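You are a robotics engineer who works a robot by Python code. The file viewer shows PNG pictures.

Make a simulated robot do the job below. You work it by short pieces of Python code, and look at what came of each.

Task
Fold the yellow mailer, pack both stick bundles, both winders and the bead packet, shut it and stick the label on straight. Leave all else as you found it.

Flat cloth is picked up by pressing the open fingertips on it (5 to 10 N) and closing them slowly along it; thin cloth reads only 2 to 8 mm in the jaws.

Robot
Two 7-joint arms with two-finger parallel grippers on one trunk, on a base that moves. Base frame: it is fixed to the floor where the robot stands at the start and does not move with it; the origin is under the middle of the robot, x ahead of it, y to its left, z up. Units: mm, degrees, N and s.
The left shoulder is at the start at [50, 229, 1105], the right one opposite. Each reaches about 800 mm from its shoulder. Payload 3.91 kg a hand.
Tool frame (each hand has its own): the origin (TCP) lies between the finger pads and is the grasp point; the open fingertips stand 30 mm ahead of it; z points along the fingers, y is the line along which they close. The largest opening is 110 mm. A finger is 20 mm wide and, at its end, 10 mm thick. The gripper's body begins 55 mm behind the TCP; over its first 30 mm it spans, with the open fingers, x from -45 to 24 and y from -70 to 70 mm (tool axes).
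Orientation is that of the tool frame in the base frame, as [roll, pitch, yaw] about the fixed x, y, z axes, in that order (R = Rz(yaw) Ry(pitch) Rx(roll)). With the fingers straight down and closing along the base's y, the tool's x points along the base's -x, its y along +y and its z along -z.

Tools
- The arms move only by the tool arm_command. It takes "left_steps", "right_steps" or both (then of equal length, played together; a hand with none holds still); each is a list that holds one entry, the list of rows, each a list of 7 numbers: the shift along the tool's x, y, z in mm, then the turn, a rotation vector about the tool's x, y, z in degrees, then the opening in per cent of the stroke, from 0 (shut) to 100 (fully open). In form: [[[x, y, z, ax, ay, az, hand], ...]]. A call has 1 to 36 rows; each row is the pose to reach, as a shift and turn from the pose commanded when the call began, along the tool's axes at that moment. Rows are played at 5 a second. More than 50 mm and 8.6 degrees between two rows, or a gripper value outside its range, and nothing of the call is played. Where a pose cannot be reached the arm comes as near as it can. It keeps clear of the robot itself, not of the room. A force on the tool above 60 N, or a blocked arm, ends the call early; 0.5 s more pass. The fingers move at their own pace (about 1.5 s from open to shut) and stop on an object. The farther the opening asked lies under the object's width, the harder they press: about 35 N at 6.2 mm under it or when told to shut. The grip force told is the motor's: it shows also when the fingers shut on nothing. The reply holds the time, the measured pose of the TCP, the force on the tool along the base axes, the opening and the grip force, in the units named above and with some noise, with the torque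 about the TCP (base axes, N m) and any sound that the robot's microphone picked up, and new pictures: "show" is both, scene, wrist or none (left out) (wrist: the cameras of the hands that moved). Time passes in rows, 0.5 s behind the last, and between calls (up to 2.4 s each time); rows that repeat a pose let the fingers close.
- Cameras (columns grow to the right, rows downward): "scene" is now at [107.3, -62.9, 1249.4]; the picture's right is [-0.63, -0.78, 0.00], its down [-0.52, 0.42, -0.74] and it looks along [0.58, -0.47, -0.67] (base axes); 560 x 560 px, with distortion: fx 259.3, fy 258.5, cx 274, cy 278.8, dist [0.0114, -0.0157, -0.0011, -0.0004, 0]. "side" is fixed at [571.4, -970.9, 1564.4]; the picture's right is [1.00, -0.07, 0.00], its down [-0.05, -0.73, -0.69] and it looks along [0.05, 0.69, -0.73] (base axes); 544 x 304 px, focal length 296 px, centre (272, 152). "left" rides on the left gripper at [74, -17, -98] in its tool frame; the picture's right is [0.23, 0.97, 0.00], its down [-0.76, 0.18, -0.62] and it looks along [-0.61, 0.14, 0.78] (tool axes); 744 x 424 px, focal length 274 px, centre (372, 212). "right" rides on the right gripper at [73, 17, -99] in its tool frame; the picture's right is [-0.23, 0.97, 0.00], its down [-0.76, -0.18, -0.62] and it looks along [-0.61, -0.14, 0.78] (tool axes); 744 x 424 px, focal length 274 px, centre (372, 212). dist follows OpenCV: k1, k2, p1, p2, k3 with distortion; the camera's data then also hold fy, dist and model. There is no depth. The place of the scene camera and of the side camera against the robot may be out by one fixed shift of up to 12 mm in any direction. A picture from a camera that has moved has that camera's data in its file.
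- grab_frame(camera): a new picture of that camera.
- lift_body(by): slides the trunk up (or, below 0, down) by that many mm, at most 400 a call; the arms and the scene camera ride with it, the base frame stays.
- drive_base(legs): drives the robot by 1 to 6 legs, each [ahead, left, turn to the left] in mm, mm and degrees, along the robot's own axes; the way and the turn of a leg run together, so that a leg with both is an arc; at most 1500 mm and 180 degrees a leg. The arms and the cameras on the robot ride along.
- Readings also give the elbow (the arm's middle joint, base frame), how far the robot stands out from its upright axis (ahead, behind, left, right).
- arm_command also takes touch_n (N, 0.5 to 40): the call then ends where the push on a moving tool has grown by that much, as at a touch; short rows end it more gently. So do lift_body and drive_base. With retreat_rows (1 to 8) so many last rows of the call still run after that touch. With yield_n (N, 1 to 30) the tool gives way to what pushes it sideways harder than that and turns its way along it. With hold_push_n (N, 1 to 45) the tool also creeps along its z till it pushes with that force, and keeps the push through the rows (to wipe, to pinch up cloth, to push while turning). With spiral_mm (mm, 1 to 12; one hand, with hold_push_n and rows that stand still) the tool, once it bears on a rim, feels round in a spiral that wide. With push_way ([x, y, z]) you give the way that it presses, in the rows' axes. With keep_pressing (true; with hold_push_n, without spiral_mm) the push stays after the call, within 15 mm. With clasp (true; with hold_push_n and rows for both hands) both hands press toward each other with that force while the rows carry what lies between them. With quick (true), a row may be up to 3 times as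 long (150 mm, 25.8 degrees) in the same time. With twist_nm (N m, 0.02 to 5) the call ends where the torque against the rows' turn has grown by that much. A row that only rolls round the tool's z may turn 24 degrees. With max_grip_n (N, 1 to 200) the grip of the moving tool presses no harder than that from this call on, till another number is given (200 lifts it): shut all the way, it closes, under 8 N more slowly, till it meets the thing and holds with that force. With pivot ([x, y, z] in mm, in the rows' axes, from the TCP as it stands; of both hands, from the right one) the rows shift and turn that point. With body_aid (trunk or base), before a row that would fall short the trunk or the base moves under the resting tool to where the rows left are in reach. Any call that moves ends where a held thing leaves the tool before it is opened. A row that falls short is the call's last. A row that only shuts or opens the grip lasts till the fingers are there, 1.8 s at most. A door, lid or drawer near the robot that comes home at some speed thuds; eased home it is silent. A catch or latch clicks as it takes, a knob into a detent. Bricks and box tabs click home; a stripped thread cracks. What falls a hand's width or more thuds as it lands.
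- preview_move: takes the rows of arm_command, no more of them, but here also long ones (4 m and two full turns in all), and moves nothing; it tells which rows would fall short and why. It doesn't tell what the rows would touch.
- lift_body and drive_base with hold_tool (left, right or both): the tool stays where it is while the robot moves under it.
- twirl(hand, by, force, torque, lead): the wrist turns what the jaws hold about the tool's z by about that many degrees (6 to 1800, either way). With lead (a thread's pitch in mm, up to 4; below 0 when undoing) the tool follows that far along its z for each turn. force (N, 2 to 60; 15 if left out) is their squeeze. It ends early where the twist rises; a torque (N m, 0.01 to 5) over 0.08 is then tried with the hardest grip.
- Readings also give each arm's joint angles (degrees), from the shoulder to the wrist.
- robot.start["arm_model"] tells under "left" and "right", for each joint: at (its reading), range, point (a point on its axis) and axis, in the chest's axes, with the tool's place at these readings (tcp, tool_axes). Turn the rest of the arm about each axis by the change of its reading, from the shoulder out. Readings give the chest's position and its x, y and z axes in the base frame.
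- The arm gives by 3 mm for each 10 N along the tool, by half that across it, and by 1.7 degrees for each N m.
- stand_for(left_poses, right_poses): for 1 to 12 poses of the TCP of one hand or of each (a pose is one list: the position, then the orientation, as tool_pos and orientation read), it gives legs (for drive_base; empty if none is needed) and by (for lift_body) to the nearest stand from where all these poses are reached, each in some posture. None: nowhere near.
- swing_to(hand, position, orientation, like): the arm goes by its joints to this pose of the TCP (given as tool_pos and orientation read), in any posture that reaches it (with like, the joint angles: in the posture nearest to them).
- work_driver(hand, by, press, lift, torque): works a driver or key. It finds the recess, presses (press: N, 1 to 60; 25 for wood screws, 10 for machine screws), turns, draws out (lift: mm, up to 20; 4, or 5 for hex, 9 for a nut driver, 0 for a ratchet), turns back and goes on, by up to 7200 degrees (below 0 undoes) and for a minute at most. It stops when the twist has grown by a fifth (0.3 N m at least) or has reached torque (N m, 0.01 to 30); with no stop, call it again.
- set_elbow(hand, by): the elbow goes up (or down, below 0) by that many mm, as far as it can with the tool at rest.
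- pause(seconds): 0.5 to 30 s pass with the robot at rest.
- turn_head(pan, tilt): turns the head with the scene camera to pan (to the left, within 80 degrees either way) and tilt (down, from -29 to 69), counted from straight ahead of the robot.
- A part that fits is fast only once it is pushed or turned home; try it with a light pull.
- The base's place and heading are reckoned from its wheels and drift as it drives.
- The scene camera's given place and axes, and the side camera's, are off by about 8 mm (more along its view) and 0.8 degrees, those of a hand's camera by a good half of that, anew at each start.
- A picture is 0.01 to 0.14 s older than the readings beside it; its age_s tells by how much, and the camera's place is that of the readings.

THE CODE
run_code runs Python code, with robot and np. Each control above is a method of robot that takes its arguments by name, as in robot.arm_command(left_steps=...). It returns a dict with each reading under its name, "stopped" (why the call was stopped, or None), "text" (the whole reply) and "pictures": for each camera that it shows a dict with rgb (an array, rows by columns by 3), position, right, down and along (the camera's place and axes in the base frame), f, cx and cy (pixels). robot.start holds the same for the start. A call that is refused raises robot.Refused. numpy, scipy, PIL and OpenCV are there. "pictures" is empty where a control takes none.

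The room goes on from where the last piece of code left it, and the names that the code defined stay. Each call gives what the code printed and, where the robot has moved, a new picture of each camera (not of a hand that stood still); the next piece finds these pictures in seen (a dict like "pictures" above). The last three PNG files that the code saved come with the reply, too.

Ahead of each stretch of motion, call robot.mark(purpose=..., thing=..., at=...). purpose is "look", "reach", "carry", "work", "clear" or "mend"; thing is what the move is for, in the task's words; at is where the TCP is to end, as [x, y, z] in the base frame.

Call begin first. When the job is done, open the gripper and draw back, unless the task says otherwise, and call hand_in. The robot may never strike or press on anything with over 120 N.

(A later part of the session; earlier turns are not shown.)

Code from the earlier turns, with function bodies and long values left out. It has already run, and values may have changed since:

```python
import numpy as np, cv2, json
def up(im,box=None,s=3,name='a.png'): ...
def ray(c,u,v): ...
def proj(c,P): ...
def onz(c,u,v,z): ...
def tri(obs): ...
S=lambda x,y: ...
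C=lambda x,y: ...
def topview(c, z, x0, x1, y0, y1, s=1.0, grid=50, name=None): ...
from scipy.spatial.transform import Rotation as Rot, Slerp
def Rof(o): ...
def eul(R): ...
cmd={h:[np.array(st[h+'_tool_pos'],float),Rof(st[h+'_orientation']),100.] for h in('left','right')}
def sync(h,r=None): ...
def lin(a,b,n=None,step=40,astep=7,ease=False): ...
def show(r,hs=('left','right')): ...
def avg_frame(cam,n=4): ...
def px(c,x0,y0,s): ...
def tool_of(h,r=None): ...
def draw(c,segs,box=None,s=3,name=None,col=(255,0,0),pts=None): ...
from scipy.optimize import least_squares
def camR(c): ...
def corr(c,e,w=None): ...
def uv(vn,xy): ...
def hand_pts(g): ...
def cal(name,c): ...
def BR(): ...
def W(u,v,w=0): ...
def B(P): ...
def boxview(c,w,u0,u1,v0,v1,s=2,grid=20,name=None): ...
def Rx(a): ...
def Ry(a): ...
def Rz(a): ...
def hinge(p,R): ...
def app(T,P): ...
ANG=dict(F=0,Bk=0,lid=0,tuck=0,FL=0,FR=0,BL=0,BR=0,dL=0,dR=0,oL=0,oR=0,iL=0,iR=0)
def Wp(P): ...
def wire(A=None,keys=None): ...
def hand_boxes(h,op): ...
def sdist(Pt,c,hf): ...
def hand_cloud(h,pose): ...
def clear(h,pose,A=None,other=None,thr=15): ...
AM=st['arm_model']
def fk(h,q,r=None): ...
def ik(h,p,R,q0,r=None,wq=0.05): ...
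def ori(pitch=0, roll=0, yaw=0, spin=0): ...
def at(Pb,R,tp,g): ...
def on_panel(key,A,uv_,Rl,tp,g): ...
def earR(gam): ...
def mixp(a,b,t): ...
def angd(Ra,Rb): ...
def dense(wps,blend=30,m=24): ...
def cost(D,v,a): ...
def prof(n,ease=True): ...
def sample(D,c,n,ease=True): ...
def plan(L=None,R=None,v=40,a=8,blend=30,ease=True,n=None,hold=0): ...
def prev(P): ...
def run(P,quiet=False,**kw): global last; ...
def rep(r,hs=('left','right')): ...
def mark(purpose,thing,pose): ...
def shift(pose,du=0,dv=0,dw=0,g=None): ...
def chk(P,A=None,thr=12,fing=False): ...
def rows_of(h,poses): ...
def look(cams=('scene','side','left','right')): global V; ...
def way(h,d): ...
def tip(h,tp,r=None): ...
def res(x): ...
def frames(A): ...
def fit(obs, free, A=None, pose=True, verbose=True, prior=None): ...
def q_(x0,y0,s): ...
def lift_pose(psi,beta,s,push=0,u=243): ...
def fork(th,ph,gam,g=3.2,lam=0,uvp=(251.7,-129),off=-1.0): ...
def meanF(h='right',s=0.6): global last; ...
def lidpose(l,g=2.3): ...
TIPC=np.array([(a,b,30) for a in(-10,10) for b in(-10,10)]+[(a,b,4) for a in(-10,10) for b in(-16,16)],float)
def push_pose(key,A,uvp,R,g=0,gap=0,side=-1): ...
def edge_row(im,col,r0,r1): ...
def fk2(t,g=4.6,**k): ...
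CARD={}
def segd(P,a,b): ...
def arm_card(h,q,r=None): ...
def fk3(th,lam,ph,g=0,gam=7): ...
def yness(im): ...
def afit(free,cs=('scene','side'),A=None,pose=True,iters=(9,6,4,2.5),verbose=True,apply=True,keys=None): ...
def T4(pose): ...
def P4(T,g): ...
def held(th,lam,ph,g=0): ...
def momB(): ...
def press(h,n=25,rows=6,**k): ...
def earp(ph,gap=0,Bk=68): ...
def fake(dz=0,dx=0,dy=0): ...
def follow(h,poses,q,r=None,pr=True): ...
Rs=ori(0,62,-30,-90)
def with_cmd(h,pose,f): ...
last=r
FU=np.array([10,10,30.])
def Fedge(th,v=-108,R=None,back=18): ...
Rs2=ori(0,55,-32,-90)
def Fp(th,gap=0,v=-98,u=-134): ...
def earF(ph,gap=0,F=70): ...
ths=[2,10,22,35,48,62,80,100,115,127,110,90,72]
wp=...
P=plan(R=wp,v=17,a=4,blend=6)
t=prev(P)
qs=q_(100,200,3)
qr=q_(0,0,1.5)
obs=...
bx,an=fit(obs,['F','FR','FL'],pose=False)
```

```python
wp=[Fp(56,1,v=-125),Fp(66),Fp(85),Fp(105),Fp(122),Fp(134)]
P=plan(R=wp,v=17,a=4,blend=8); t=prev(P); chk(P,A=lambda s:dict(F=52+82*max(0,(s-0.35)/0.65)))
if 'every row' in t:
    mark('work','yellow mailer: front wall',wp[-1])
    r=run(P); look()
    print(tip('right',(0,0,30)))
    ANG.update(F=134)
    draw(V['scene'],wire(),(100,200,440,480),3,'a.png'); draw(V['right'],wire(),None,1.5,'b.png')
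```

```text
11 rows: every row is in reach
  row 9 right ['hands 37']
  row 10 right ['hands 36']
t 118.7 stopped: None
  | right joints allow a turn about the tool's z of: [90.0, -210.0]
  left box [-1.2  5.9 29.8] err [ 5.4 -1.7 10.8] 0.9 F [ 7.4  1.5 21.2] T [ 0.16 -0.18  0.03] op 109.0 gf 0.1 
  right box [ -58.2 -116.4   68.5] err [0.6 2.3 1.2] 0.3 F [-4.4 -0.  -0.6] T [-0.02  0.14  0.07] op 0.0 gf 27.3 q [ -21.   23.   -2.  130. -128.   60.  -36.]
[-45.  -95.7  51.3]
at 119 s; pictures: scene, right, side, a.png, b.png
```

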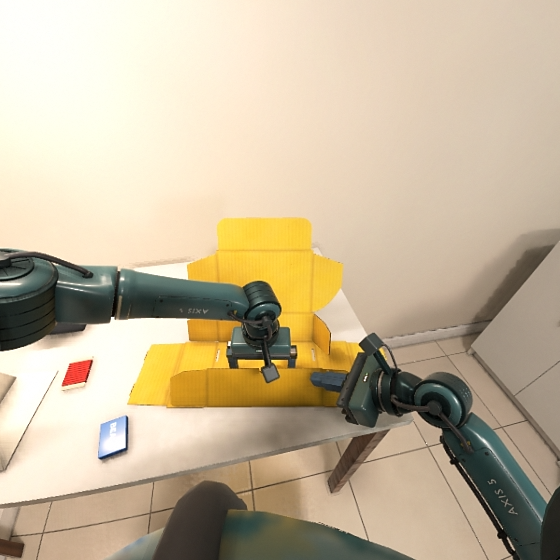

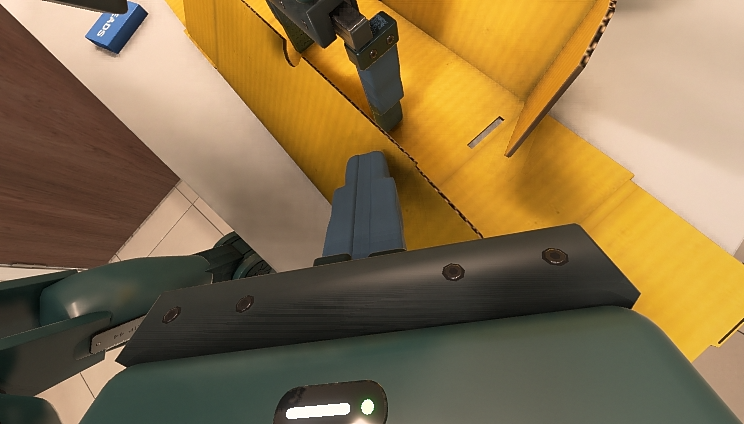

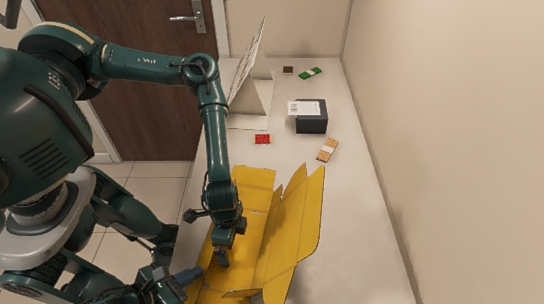

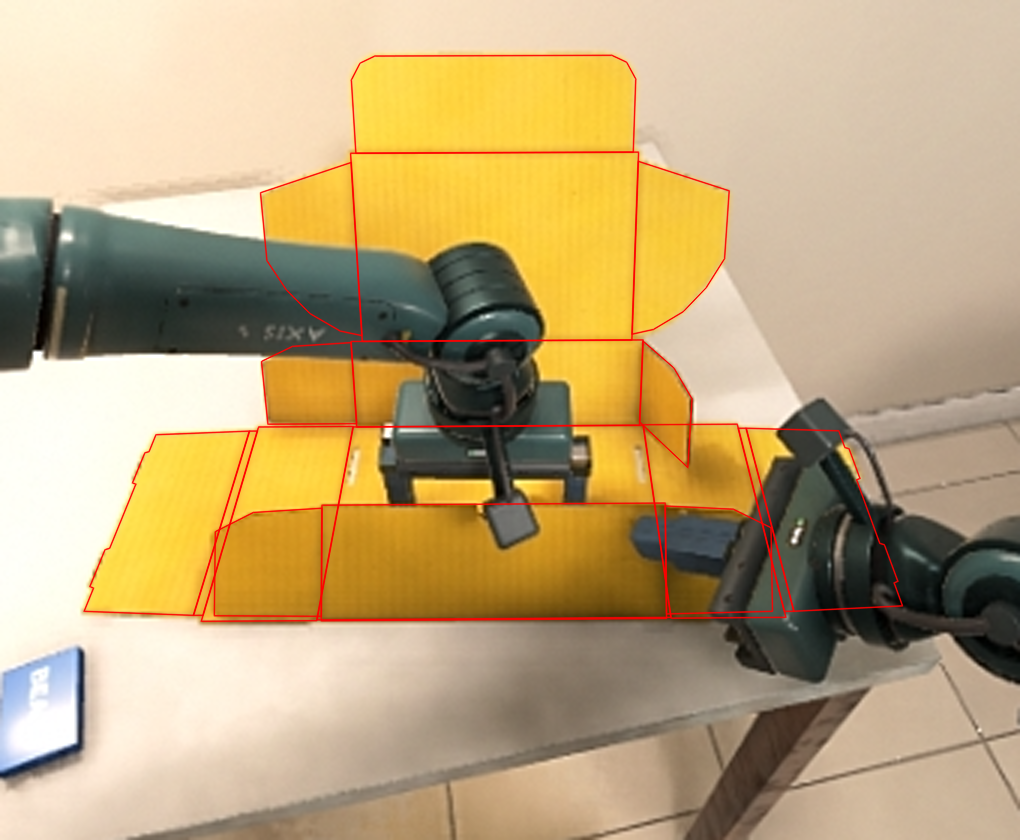

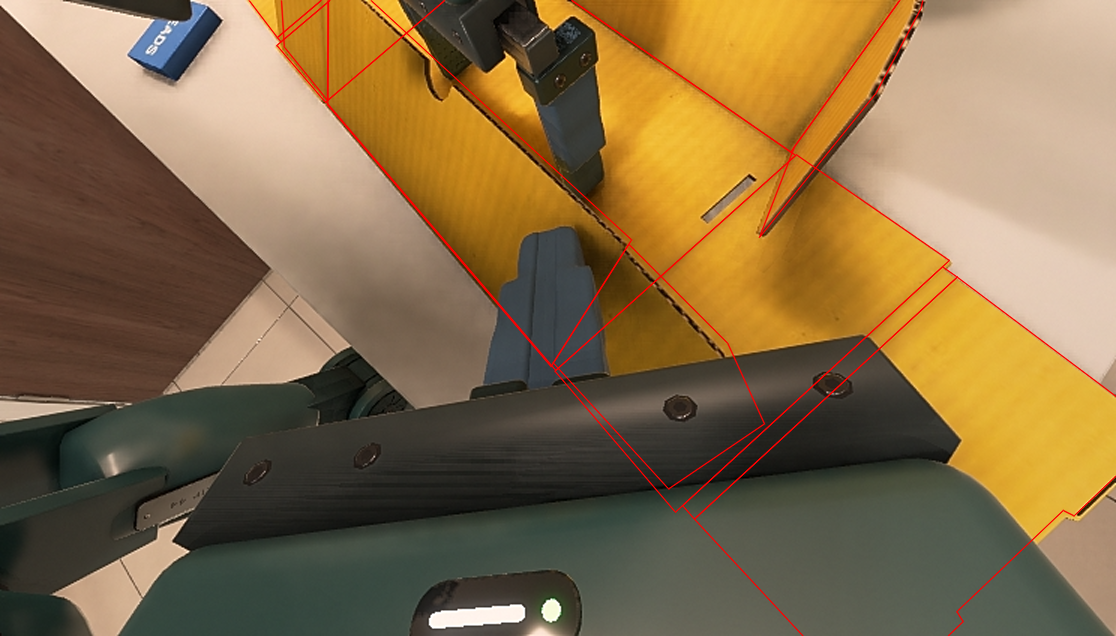

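```python
top=Fp(139)
wp=[Fp(118,1),Fp(98,2),Fp(78,4),Fp(62,6,v=-115),earF(0,9,62)]
PR=[top,top]+with_cmd('right',top,lambda:plan(R=wp,v=17,a=4,blend=8)['right'])
P={'right':PR}; t=prev(P)
if 'every row' in t:
    mark('work','yellow mailer: front wall',wp[-1])
    r=run(P); look()
    print(tip('right',(0,0,30)))
    ANG.update(F=64,FR=0,FL=0)
    draw(V['scene'],wire(),(100,200,440,480),3,'a.png'); draw(V['right'],wire(),None,1.5,'b.png')
```

```text
13 rows: every row is in reach
t 121.8 stopped: None
  | right joints allow a turn about the tool's z of: [220.0, -190.0]
  left box [-1.9  5.4 30.5] err [ 4.7 -2.2 11.5] 0.9 F [ 7.6  0.8 22.4] T [ 0.16 -0.17  0.02] op 109.0 gf 0.1 
  right box [-133.1 -187.2   43.8] err [1.  1.2 1.4] 0.3 F [ 0.5 -0.2 -0.5] T [0.   0.   0.01] op 0.0 gf 27.1 q [ -45.   33.   11.  132. -106.   48.  -56.]
[-121.7 -165.7   26.3]
at 122 s; pictures: scene, right, side, a.png, b.png
```

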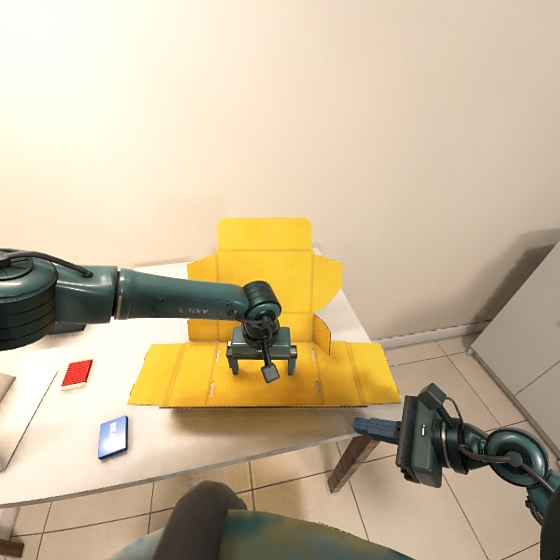

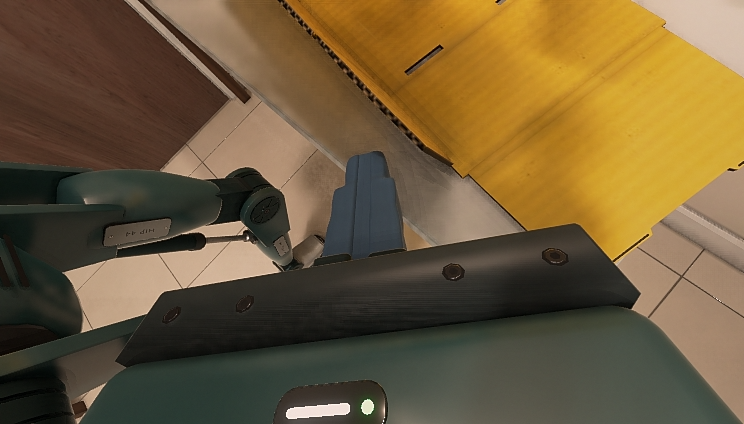

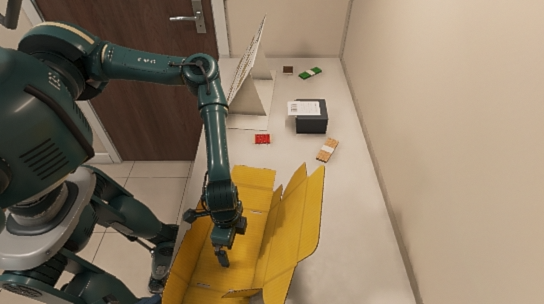

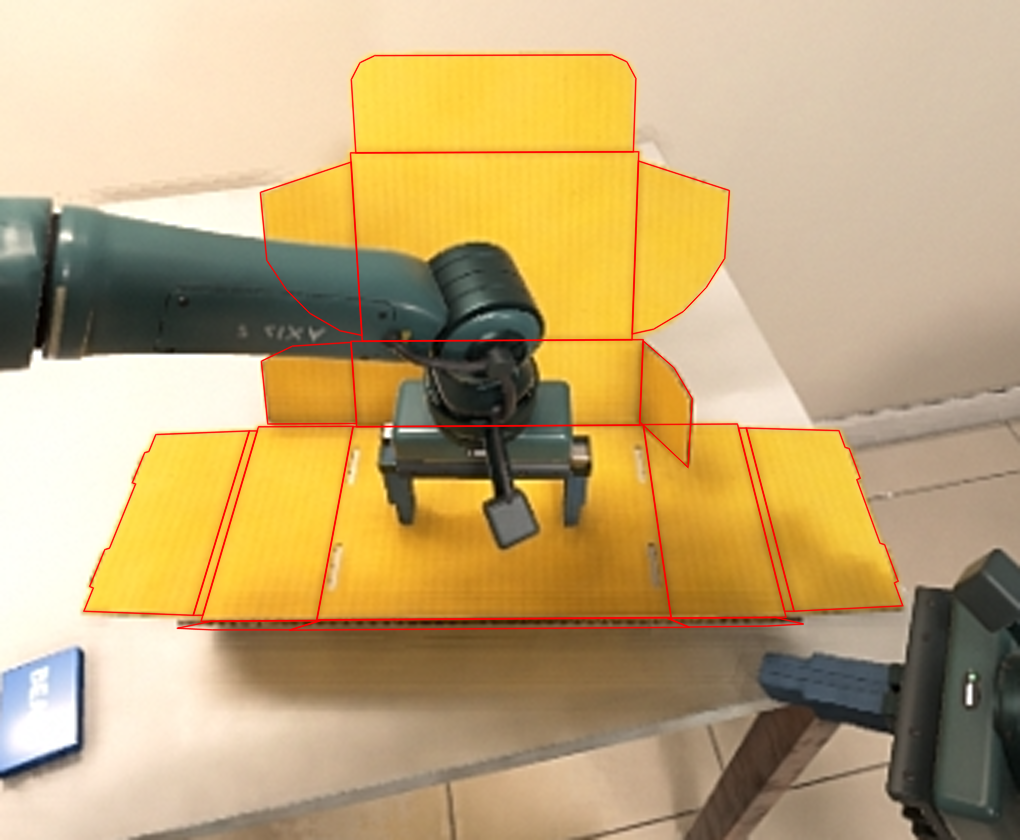

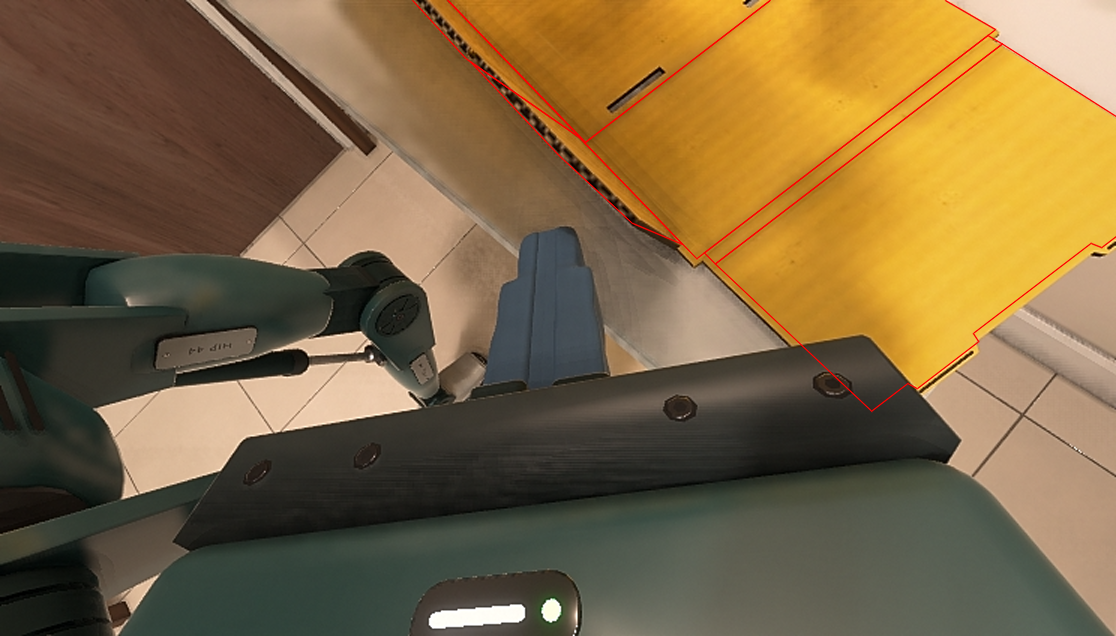

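```python
ANG.update(F=66)
def earF(ph,gap=0,F=68): return push_pose('FR',dict(FR=ph,F=F),(np.interp(ph,[0,60,135],[-118,-117,-115]),-167),ori(0,54,np.interp(ph,[0,135],[-28,-6]),-90),gap=gap)
phs=[3,20,40,60,80,100,120,136]
wp=[earF(p_,0,66+p_/30) for p_ in phs]
for ph,p in zip(phs,wp): print(ph,B(p[0]+p[1]@[0,0,30]).round(),clear('right',p,dict(FR=ph,F=68),tuple(cmd['left']),14))
P=plan(R=wp,v=15,a=4,blend=6); t=prev(P)
if 'every row' in t:
    mark('work','yellow mailer: front-right ear',wp[-1])
    r=run(P); look()
    print(tip('right',(0,0,30)))
    ANG.update(FR=133,F=70)
    draw(V['scene'],wire(),(100,200,440,480),3,'a.png'); draw(V['right'],wire(),None,1.5,'b.png')
```

```text
3 [-107. -168.   32.] []
20 [ -91. -169.   39.] ['f+1/FR 4']
40 [ -72. -164.   46.] ['f+1/FR 4']
60 [ -55. -151.   52.] ['f+1/FR 3']
80 [ -45. -134.   55.] ['f-1/FR 3', 'f+1/FR 4']
100 [ -41. -117.   56.] ['f-1/FR 4']
120 [ -42. -100.   54.] ['f-1/FR 4', 'hands 35']
136 [-47. -86.  51.] ['hands 25']
12 rows: every row is in reach
t 124.6 stopped: None
  | right joints allow a turn about the tool's z of: [240.0, -120.0]
  left box [-1.9  5.4 30.5] err [ 4.7 -2.2 11.5] 0.7 F [ 8.7  1.2 22.1] T [ 0.14 -0.12  0.03] op 109.0 gf 0.1 
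  right box [ -47.9 -107.4   71.4] err [1.6 2.8 2.5] 0.3 F [ 0.  -0.8  0.1] T [-0.02  0.01  0.  ] op 0.0 gf 27.5 q [  -4.   39.  -13.  118. -100.   65.  -54.]
[-45.4 -83.2  53.9]
at 125 s; pictures: scene, right, side, a.png, b.png
```

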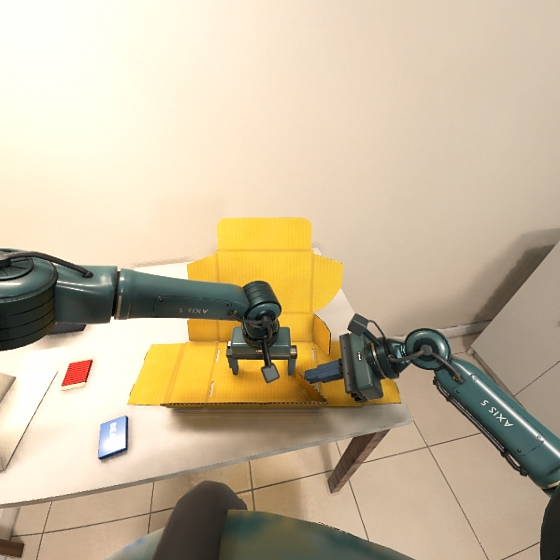

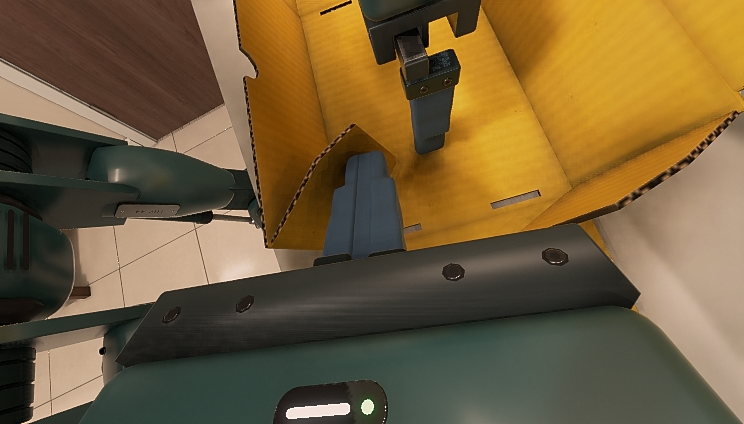

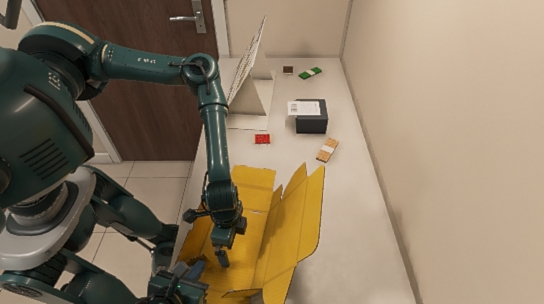

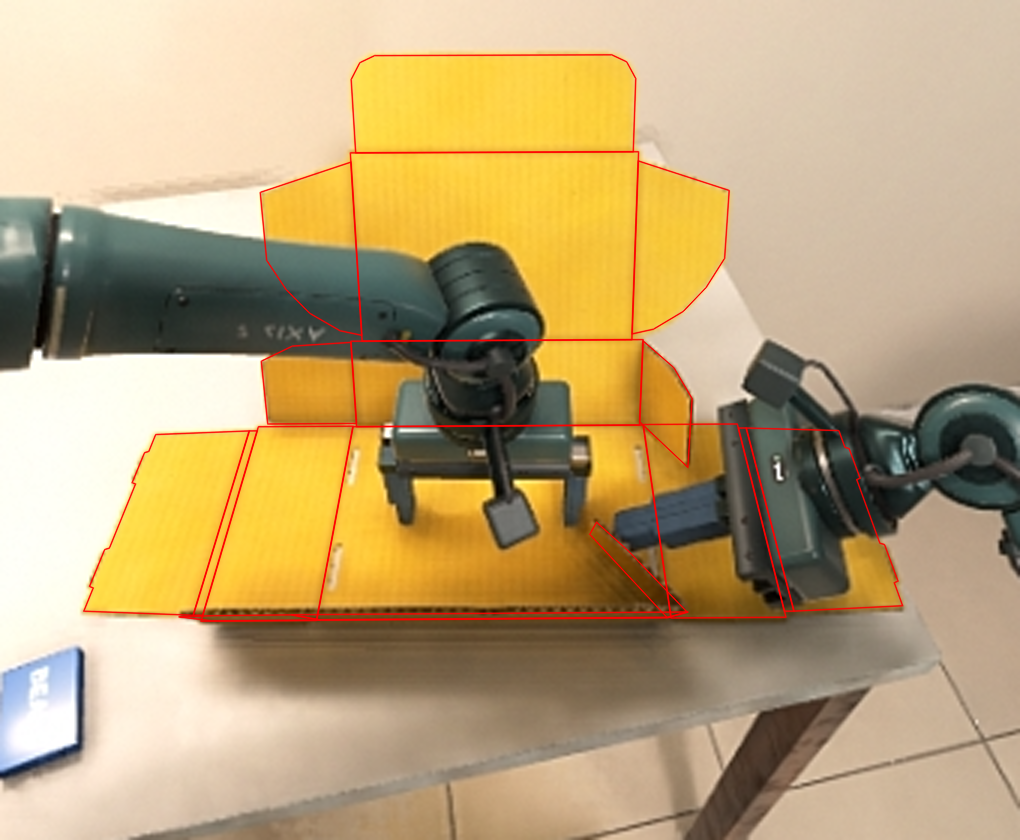

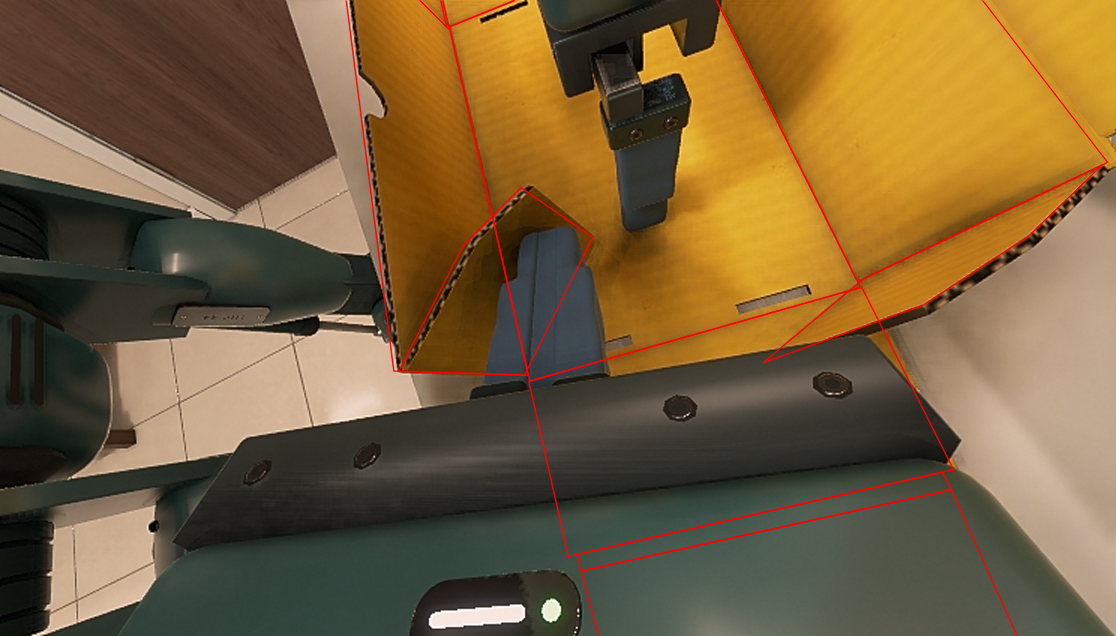

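```python
ANG.update(F=68,FR=70)
Rh=ori(0,38,-12,0)
def low_at(uvw,R,g=0):
    # lowest tip corner at height w, tip centre over (u,v)
    drop=-min(((TIPC-[0,0,30])@R.T)[:,2]); return at((uvw[0],uvw[1],uvw[2]+drop),R,(0,0,30),g)
Rhold=low_at((0,-180,3),Rh)
wR=[earF(118,1,70),earF(96,2,69),earF(72,5,68),at((-25,-185,58),ori(0,48,-14,-65),(0,0,30),0),at((-5,-186,36),ori(0,40,-12,-12),(0,0,30),0),Rhold]
PR=plan(R=wR,v=20,a=8,blend=20)['right']
def earBL(ph,gap=0,Bk=66): return push_pose('BL',dict(BL=ph,Bk=Bk),(np.interp(ph,[0,60,135],[118,117,115]),167),ori(0,-54,np.interp(ph,[0,135],[0,14]),90),gap=gap)
def earFL(ph,gap=0,F=68): return push_pose('FL',dict(FL=ph,F=F),(np.interp(ph,[0,60,135],[-118,-117,-115]),167),ori(0,-54,np.interp(ph,[0,135],[20,4]),90),gap=gap)
pL,RL=tool_of('left'); Lm=(pL+[0,0,3],cmd['left'][1],100)
eb=earBL(0,10,64); print(B(eb[0]+eb[1]@[0,0,30]))
wL=[Lm,at((0,50,45),ori(0,-6,0,10),(0,0,30),80),at((10,150,70),ori(0,-30,0,55),(0,0,30),30),at((70,222,52),ori(0,-50,0,85),(0,0,30),0),shift(eb,2,45,6),eb]
PL=plan(L=wL,v=38,a=8,blend=30)['left']
k0=4; PL=[tuple(cmd['left'])]*k0+PL; n=max(len(PL),len(PR)); print(len(PL),len(PR))
PL+= [PL[-1]]*(n-len(PL)); PR+=[PR[-1]]*(n-len(PR))
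P={'left':PL,'right':PR}
chk(P,A=lambda s:dict(FR=max(70,134-s*n*14)),thr=14,fing=True); prev(P)
follow('left',PL[k0::3]+[earBL(p_) for p_ in (0,60,135)]+[earFL(p_) for p_ in(0,60,135)]+[at((0,110,80),ori(0,-75,0,90),(0,0,30),100)],np.array(last['left_joint angles']));
follow('right',PR[::3]+[at((40,-270,-15),ori(0,65,-10,0),(0,0,30),0),at((10,-170,50),ori(0,65,-5,0),(0,0,30),0),at((0,-125,65),ori(0,60,0,0),(0,0,30),0),at((0,-130,100),ori(0,20,0,0),(0,0,30),0),at((0,-115,25),ori(0,0,0,0),(0,0,30),0)],np.array(last['right_joint angles']));
```

```text
[128.51 167.    20.81]
22 17
  row 0 left ['f-1/base -3', 'f+1/base -4', 'hands 30']
  row 0 right ['hands 30']
  row 1 left ['f-1/base -3', 'f+1/base -4']
  row 2 left ['f-1/base -3', 'f+1/base -4']
  row 3 left ['f-1/base -3', 'f+1/base -4']
  row 4 left ['f-1/base 3', 'f+1/base 2']
  row 16 right ['f-1/oR 3']
  row 17 right ['f-1/oR 3']
  row 18 right ['f-1/oR 3']
  row 19 right ['f-1/oR 3']
  row 20 right ['f-1/oR 3']
  row 21 right ['f-1/oR 3']
22 rows: every row is in reach
[-3.  8. 32.] [  85.    2. -114.   80.  -91.   65. -110.] 0.0 elbow [ 448. -318. 1171.] [229, 229, 450]
[ 2. 72. 78.] [  89.   19. -110.   92.  -86.   61. -101.] 0.0 elbow [ 446. -226. 1193.] [183, 183, 356]
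[  6. 122.  88.] [  86.   32. -107.   93.  -78.   57.  -96.] 0.0 elbow [ 426. -161. 1184.] [174, 157, 273]
[ 16. 172.  93.] [  82.   42. -102.   91.  -67.   54.  -95.] 0.0 elbow [ 399. -112. 1170.] [192, 121, 194]
[ 53. 222.  78.] [  73.   41.  -94.   70.  -49.   63. -102.] 0.1 elbow [ 393. -116. 1135.] [179, 67, 147]
[127. 226.  44.] [  67.   14.  -87.   14.  -40.   84. -113.] 1.0 elbow [ 428. -254. 1092.] [171, 116, 209]
[118. 191.  45.] [  67.   21.  -87.   33.  -41.   74. -105.] 0.1 elbow [ 422. -218. 1090.] [154, 109, 218]
[ 56. 178.  70.] [ 67.  41. -90.  74. -44.  53. -88.] 0.1 elbow [ 386. -117. 1109.] [173, 78, 164]
[ 46. 109.  71.] [ 70.  39. -97.  86. -50.  33. -72.] 0.1 elbow [ 394. -127. 1116.] [168, 116, 213]
[-120.  190.   48.] [  61.   69. -104.  117.  -55.   19.  -77.] 0.1 elbow [ 277.  -10. 1142.] [298, 135, 136]
[-61. 176.  70.] [  66.   60. -100.  107.  -51.   31.  -78.] 0.0 elbow [ 321.  -39. 1136.] [253, 112, 129]
[-51. 111.  70.] [  69.   48. -101.  103.  -53.   33.  -75.] 0.0 elbow [ 365.  -83. 1125.] [203, 129, 192]
[  0. 139.  88.] [  54.   43.  -81.   79.  -29.   58. -105.] 0.1 elbow [ 356. -105. 1070.] [181, 83, 162]
[ -47. -117.   70.] [  -5.   40.  -11.  118. -100.   64.  -54.] 0.0 elbow [  76. -934.  968.] 
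[ -54. -170.   72.] [-18.  43.   2. 122. -98.  61. -55.] 0.0 elbow [  26. -942.  984.] 
[ -33. -203.   77.] [-14.  48.   3. 118. -94.  66. -77.] 0.0 elbow [  47. -966. 1002.] 
[ -22. -206.   71.] [ -9.  50.  -2. 115. -96.  68. -98.] 0.0 elbow [  65. -972. 1006.] 
[ -13. -205.   63.] [  -4.   51.   -6.  113.  -98.   68. -119.] 0.0 elbow [  80. -976. 1009.] 
[  -5. -199.   38.] [  -0.   50.  -13.  110. -103.   67. -138.] 0.0 elbow [  94. -973. 1004.] 
[  -4. -198.   33.] [   0.   50.  -14.  110. -104.   67. -141.] 0.0 elbow [  96. -971. 1002.] 
[  -4. -198.   33.] [   0.   50.  -14.  110. -104.   67. -141.] 0.0 elbow [  96. -971. 1002.] 
[  35. -297.   -2.] [   1.   32.   14.   80.  -90.   86. -171.] 33.2 elbow [ 105. -908.  947.] 
[   8. -197.   63.] [  -1.   27.   10.   96.  -89.   87. -168.] 0.0 elbow [ 101. -884.  933.] 
[   0. -151.   80.] [   3.   27.    3.  103.  -94.   88. -160.] 0.0 elbow [ 120. -882.  933.] 
[  -0. -140.  128.] [  24.   30.  -16.  116. -121.  111. -131.] 0.1 elbow [ 210. -900.  967.] 
[   0. -115.   55.] [  28.   25.  -36.  108. -141.  113. -127.] 0.0 elbow [ 234. -873.  963.]
at 125 s; pictures: scene, side
```

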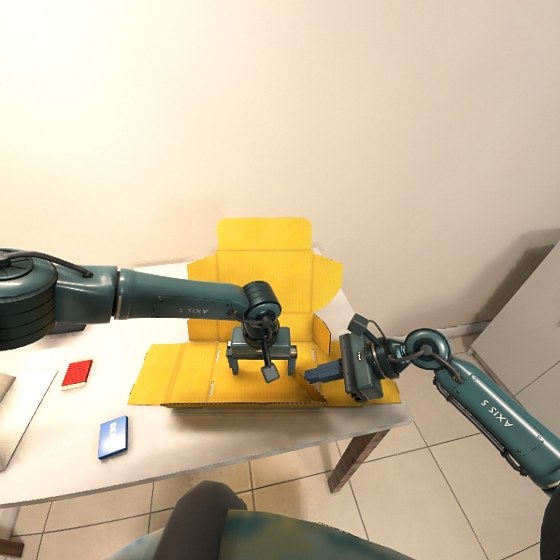

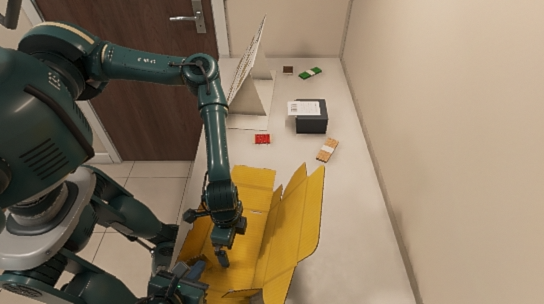

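```python
def nullscan(h,pose,q0,zs,r=None):
    lo,hi=np.array(AM[h]['range']).T; q=np.array(q0,float)
    for z in zs:
        def f(q):
            pp,RR,pts=fk(h,q,r); U,_,Vt=np.linalg.svd(pose[1].T@RR)
            return np.r_[pp-pose[0],3*Rot.from_matrix(U@Vt).as_rotvec(degrees=True),0.2*(pts[3][2]-z)]
        s=least_squares(f,np.clip(q,lo+1.1,hi-1.1),bounds=(lo+1,hi-1)); q=s.x
        print('   ',z,q.round(),round(np.linalg.norm(s.fun[:6]),1),fk(h,q,r)[2][3].round(),arm_card(h,q,r) if h=='left' else '')
q0=np.array([0,50,-14,110,-104,67,-141.])
for nm,p in [('scoop',at((45,-268,-15),ori(0,62,-10,0),(0,0,30),0)),('mid',at((10,-170,50),ori(0,62,-5,0),(0,0,30),0)),('up',at((0,-125,65),ori(0,60,0,0),(0,0,30),0)),('vert',at((0,-115,25),ori(0,0,0,0),(0,0,30),0))]:
    print(nm); nullscan('right',p,q0,[980,1020,1060,1100,1140])
q0=np.array([73,41,-94,70,-49,63,-102.])
for nm,p in [('cross',at((100,190,75),ori(0,-40,5,90),(0,0,30),0)),('pre',at((125,170,30),ori(0,-40,5,90),(0,0,30),0)),('60',at((55,155,52),ori(0,-42,10,90),(0,0,30),0)),('press',at((0,110,80),ori(0,-70,0,90),(0,0,30),100))]:
    print(nm,clear('left',p,{},None,20)); nullscan('left',p,q0,[1080,1130,1180])
print([B(c).round() for c in CARD] if not isinstance(CARD,dict) else CARD)
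```

```text
scoop
    980 [   1.   36.    9.   80.  -88.   82. -171.] 28.0 [ 105. -925.  959.] 
    1020 [   1.   40.    5.   81.  -84.   79. -171.] 28.5 [ 102. -938.  969.] 
    1060 [   1.   43.    0.   81.  -80.   75. -171.] 29.6 [ 100. -952.  982.] 
    1100 [   1.   47.   -4.   82.  -76.   71. -171.] 31.3 [  99. -965.  995.] 
    1140 [   1.   51.   -9.   82.  -73.   67. -171.] 33.3 [  99. -977. 1009.] 
mid
    980 [  -1.   43.   -4.   98.  -78.   71. -167.] 0.0 [  93. -950.  980.] 
    1020 [   2.   54.  -16.   98.  -67.   61. -171.] 0.0 [  99. -986. 1020.] 
    1060 [   4.   58.  -22.   99.  -63.   56. -171.] 3.8 [ 104. -999. 1040.] 
    1100 [   8.   62.  -28.  100.  -60.   53. -171.] 7.6 [  110. -1009.  1057.] 
    1140 [  12.   65.  -34.  101.  -57.   49. -171.] 11.3 [  116. -1017.  1072.] 
up
    980 [   5.   43.  -11.  103.  -81.   71. -161.] 0.0 [ 116. -949.  980.] 
    1020 [   9.   53.  -24.  103.  -72.   61. -164.] 0.0 [ 124. -984. 1020.] 
    1060 [  19.   61.  -40.  103.  -62.   52. -168.] 0.0 [  138. -1008.  1060.] 
    1100 [  28.   65.  -53.  103.  -55.   46. -171.] 2.3 [  150. -1019.  1086.] 
    1140 [  35.   67.  -61.  104.  -53.   43. -171.] 6.0 [  157. -1024.  1101.] 
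vert
    980 [  32.   29.  -42.  108. -135.  110. -123.] 0.0 [ 242. -893.  980.] 
    1020 [  41.   36.  -55.  108. -126.  101. -115.] 0.0 [ 260. -925. 1020.] 
    1060 [  52.   41.  -69.  108. -118.   93. -110.] 0.0 [ 277. -944. 1060.] 
    1100 [  63.   43.  -83.  108. -112.   85. -107.] 0.0 [ 293. -954. 1100.] 
    1140 [  74.   43.  -97.  108. -107.   77. -104.] 0.0 [ 309. -956. 1140.] 
cross []
    1080 [ 60.  32. -61.  65. -79.  75. -73.] 0.0 [ 394. -154. 1080.] [151, 89, 179]
    1130 [ 73.  35. -86.  65. -60.  64. -77.] 0.0 [ 408. -143. 1130.] [162, 85, 179]
    1180 [  86.   34. -111.   65.  -39.   56.  -85.] 0.0 [ 422. -151. 1180.] [176, 94, 179]
pre ['g+1/BL 4', 'cam/dL 2']
    1080 [ 63.  24. -70.  50. -74.  70. -81.] 0.0 [ 411. -196. 1080.] [148, 110, 219]
    1130 [  75.   25. -100.   50.  -46.   60.  -88.] 0.0 [ 429. -194. 1130.] [153, 108, 219]
    1180 [  87.   20. -132.   50.  -12.   53. -101.] 0.0 [ 444. -219. 1180.] [174, 125, 219]
60 []
    1080 [ 58.  41. -72.  83. -77.  59. -62.] 0.0 [ 371. -116. 1080.] [172, 99, 177]
    1130 [ 72.  42. -93.  83. -62.  48. -67.] 0.0 [ 390. -113. 1130.] [180, 98, 177]
    1180 [  86.   39. -115.   83.  -42.   40.  -76.] 0.0 [ 408. -125. 1180.] [188, 103, 177]
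press []
    1080 [ 57.  44. -82.  82. -34.  55. -99.] 0.0 [ 359. -101. 1080.] [184, 87, 162]
    1130 [  73.   43. -107.   82.  -12.   51. -113.] 0.0 [ 386. -107. 1130.] [185, 87, 162]
    1180 [  87.   37. -131.   82.   13.   51. -129.] 0.0 [ 412. -133. 1180.] [184, 95, 162]
{'TR': (array([ 567.66, -144.12, 1082.79]), [0.2, 0.2]), 'TL': (array([ 634.62,  273.38, 1080.27]), [0.3, 0.3]), 'BR': (array([ 423.13, -116.01,  822.28]), [1.4, 4.7, 0.9, 4.1]), 'BL': (array([494.57, 298.72, 821.  ]), 0)}
at 125 s; pictures: none, as the robot has not moved
```

```python
Rh=ori(0,48,-8,-90); Rhold=low_at((-5,-184,3),Rh)
wR=[earF(118,1,70),earF(96,2,69),earF(72,5,68),at((-20,-182,42),Rh,(0,0,30),0),Rhold]
PR=plan(R=wR,v=18,a=8,blend=20)['right']
def earBL(ph,gap=0,Bk=66): return push_pose('BL',dict(BL=ph,Bk=Bk),(np.interp(ph,[0,60,135],[124,119,116]),np.interp(ph,[0,40],[170,167])),ori(0,np.interp(ph,[0,50,135],[-50,-46,-48]),np.interp(ph,[0,135],[3,14]),90),gap=gap)
def earFL(ph,gap=0,F=68): return push_pose('FL',dict(FL=ph,F=F),(np.interp(ph,[0,60,135],[-118,-117,-115]),167),ori(0,-50,np.interp(ph,[0,135],[20,4]),90),gap=gap)
eb=earBL(0,7,64); print(B(eb[0]+eb[1]@[0,0,30]))
wL=[Lm,at((0,50,45),ori(0,-6,0,10),(0,0,30),80),at((15,150,70),ori(0,-26,0,55),(0,0,30),30),at((75,212,62),ori(0,-42,4,88),(0,0,30),0),shift(eb,2,36,12),eb]
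PL=plan(L=wL,v=38,a=8,blend=30)['left']
k0=3; PL=[tuple(cmd['left'])]*k0+PL; n=max(len(PL),len(PR)); print(len(PL),len(PR))
PL+= [PL[-1]]*(n-len(PL)); PR+=[PR[-1]]*(n-len(PR))
P={'left':PL,'right':PR}
chk(P,A=lambda s:dict(FR=max(70,134-s*n*14)),thr=14,fing=True); prev(P)
follow('left',PL[k0::2]+[earBL(p_) for p_ in (0,30,60,135)],np.array(last['left_joint angles']));
for ph in (0,30,60,90,120,136): print(ph,clear('left',earBL(ph),dict(BL=ph,Bk=66),None,15))
```

```text
[129.39 170.    27.05]
21 10
  row 0 left ['f-1/base -3', 'f+1/base -4', 'hands 29']
  row 0 right ['hands 29']
  row 1 left ['f-1/base -3', 'f+1/base -4']
  row 2 left ['f-1/base -3', 'f+1/base -4']
  row 3 left ['f-1/base 3', 'f+1/base 2']
  row 9 right ['f-1/oR 3', 'f+1/oR 3', 'f+1/sR 4']
  row 10 right ['f-1/oR 3', 'f+1/oR 3', 'f+1/sR 4']
  row 11 right ['f-1/oR 3', 'f+1/oR 3', 'f+1/sR 4']
  row 12 right ['f-1/oR 3', 'f+1/oR 3', 'f+1/sR 4']
  row 13 right ['f-1/oR 3', 'f+1/oR 3', 'f+1/sR 4']
  row 14 right ['f-1/oR 3', 'f+1/oR 3', 'f+1/sR 4']
  row 15 right ['f-1/oR 3', 'f+1/oR 3', 'f+1/sR 4']
  row 16 right ['f-1/oR 3', 'f+1/oR 3', 'f+1/sR 4']
  row 17 right ['f-1/oR 3', 'f+1/oR 3', 'f+1/sR 4']
  row 18 right ['f-1/oR 3', 'f+1/oR 3', 'f+1/sR 4']
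  row 19 right ['f-1/oR 3', 'f+1/oR 3', 'f+1/sR 4']
  row 20 right ['f-1/oR 3', 'f+1/oR 3', 'f+1/sR 4']
21 rows: every row is in reach
[-3.  8. 32.] [  85.    2. -114.   80.  -91.   65. -110.] 0.0 elbow [ 448. -318. 1171.] [229, 229, 450]
[ 0. 53. 72.] [  89.   14. -111.   90.  -88.   63. -103.] 0.0 elbow [ 450. -253. 1194.] [195, 195, 386]
[ 5. 89. 82.] [  88.   23. -109.   92.  -84.   61.  -98.] 0.0 elbow [ 442. -206. 1192.] [178, 177, 332]
[  9. 123.  89.] [  87.   31. -107.   93.  -79.   58.  -94.] 0.0 elbow [ 429. -166. 1188.] [175, 160, 279]
[ 14. 156.  95.] [  86.   38. -105.   93.  -74.   56.  -90.] 0.0 elbow [ 412. -131. 1183.] [186, 141, 228]
[ 33. 184.  93.] [  82.   41. -102.   86.  -65.   56.  -89.] 0.0 elbow [ 403. -119. 1171.] [188, 115, 190]
[ 55. 210.  88.] [ 79.  41. -99.  77. -57.  58. -89.] 0.0 elbow [ 399. -117. 1156.] [185, 87, 162]
[ 93. 231.  75.] [ 73.  36. -94.  59. -47.  64. -92.] 0.0 elbow [ 407. -141. 1131.] [163, 66, 162]
[129. 203.  50.] [  69.   22.  -90.   36.  -42.   71. -101.] 0.1 elbow [ 425. -212. 1101.] [152, 103, 212]
[120. 193.  51.] [ 69.  25. -90.  43. -43.  67. -98.] 0.0 elbow [ 421. -198. 1102.] [149, 100, 211]
[ 84. 193.  65.] [ 71.  36. -94.  65. -46.  57. -87.] 0.1 elbow [ 404. -141. 1120.] [161, 81, 179]
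[ 57. 176.  75.] [ 73.  41. -97.  78. -51.  48. -77.] 0.0 elbow [ 394. -117. 1134.] [178, 91, 172]
[ 46. 108.  74.] [  76.   37. -103.   88.  -57.   33.  -62.] 0.1 elbow [ 406. -134. 1139.] [169, 124, 224]
0 ['g+1/BL 4']
30 []
60 ['f+1/BL 4']
90 ['f+1/BL 4']
120 ['f-1/BL 3']
136 ['f-1/BL 3']
at 125 s; pictures: scene, side
```

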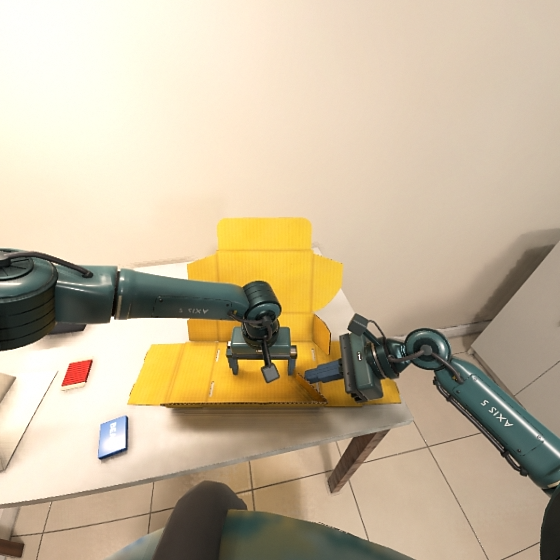

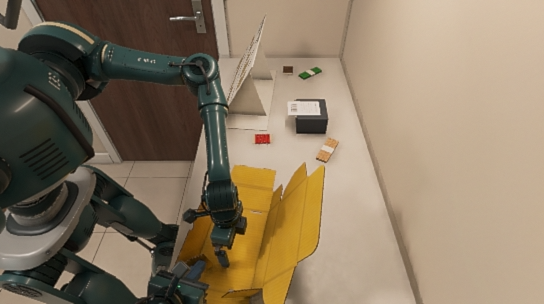

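```python
wL=[Lm,at((0,50,45),ori(0,-6,0,10),(0,0,30),80),at((15,145,72),ori(0,-20,0,55),(0,0,30),30),at((85,203,74),ori(0,-31,5,88),(0,0,30),0),at((128,200,48),ori(0,-43,4,90),(0,0,30),0),eb]
PL=plan(L=wL,v=38,a=8,blend=25)['left']
PR=plan(R=wR,v=18,a=8,blend=20)['right']
k0=3; PL=[tuple(cmd['left'])]*k0+PL; n=max(len(PL),len(PR)); print(len(PL),len(PR))
PL+= [PL[-1]]*(n-len(PL))
# R leans on the blank once it is there
Rp=shift(Rhold,0,0,-10); PR+=[mixp(Rhold,Rp,min(1,(i+1)/4)) for i in range(n-len(PR))]
P={'left':PL,'right':PR}
for i,p in enumerate(PL[4:]):
    c=clear('left',p,{},None,14)
    if c: print(i+4,c)
t=prev(P)
o=follow('left',PL[k0:],np.array(last['left_joint angles']),pr=False); dmin=min(min(arm_card('left',q)) for q,e in o); print('card',dmin)
print(min(min(float(x.split()[-1]) for x in clear('left',p,{},None,100) if 'table' not in x and 'base' not in x and 'oL' not in x) for p in PL[8:]))
```

```text
20 10
20 rows: every row is in reach
card 89
17.0
at 125 s; pictures: scene, side
```

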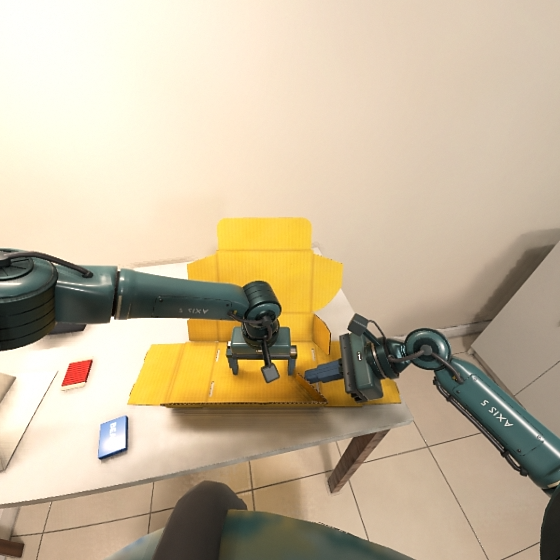

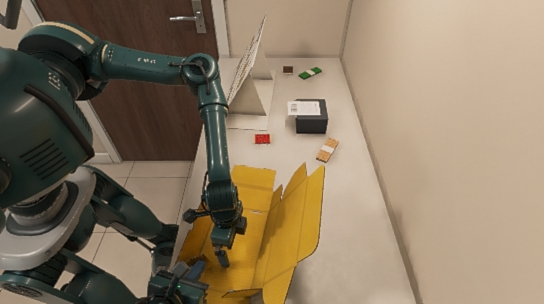

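```python
Rhold=low_at((-5,-180,3),Rh); wR[-1]=Rhold
PR=plan(R=wR,v=18,a=8,blend=20)['right']
Rp=shift(Rhold,0,0,-10); PR+=[mixp(Rhold,Rp,min(1,(i+1)/4)) for i in range(len(PL)-len(PR))]
P={'left':PL,'right':PR}
mark('reach','yellow mailer: back-left ear',eb)
r=run(P); look()
print(arm_card('left',r['left_joint angles']),r['left_elbow'])
KEY=['base','oL','oR','iL','iR','Bk','lid','tuck','dL','dR','BL','BR']
afit(['Bk','lid','BR','dR','BL'],keys=KEY,iters=(6,4,2.5))
draw(V['scene'],wire(),(100,200,440,480),3,'a.png'); draw(V['left'],wire(),None,1.5,'b.png')
print(tip('left',(0,0,30)),tip('right',(0,0,30)))
```

```text
t 129.7 stopped: None
  | left joints allow a turn about the tool's z of: [70.0, -280.0]
  | right joints allow a turn about the tool's z of: [240.0, -100.0]
  left box [129.6 192.2  41.8] err [ 1.5 -0.8 -4.5] 0.5 F [0.1 0.2 0. ] T [ 0.01 -0.02 -0.01] op 0.0 gf 27.8 q [  67.   20.  -87.   33.  -45.   71. -101.]
  right box [  -5.7 -200.7   26.8] err [2.4 1.4 6.3] 0.9 F [-0.7  0.6 11.9] T [0.18 0.01 0.01] op 0.0 gf 27.6 q [ -4.  44.  -7. 103. -93.  67. -68.]
[156, 114, 222] [429.2, -226.9, 1096.3]
shift [-1.6  0.9] turn -0.2 {'Bk': 64.1, 'lid': -0.7, 'BR': 68.7, 'dR': -0.5, 'BL': 1.3} n 350 med 0.34
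[131.8 168.9  22.4] [  -0.2 -179.3    7. ]
at 130 s; pictures: scene, right, left, side, a.png, b.png
```

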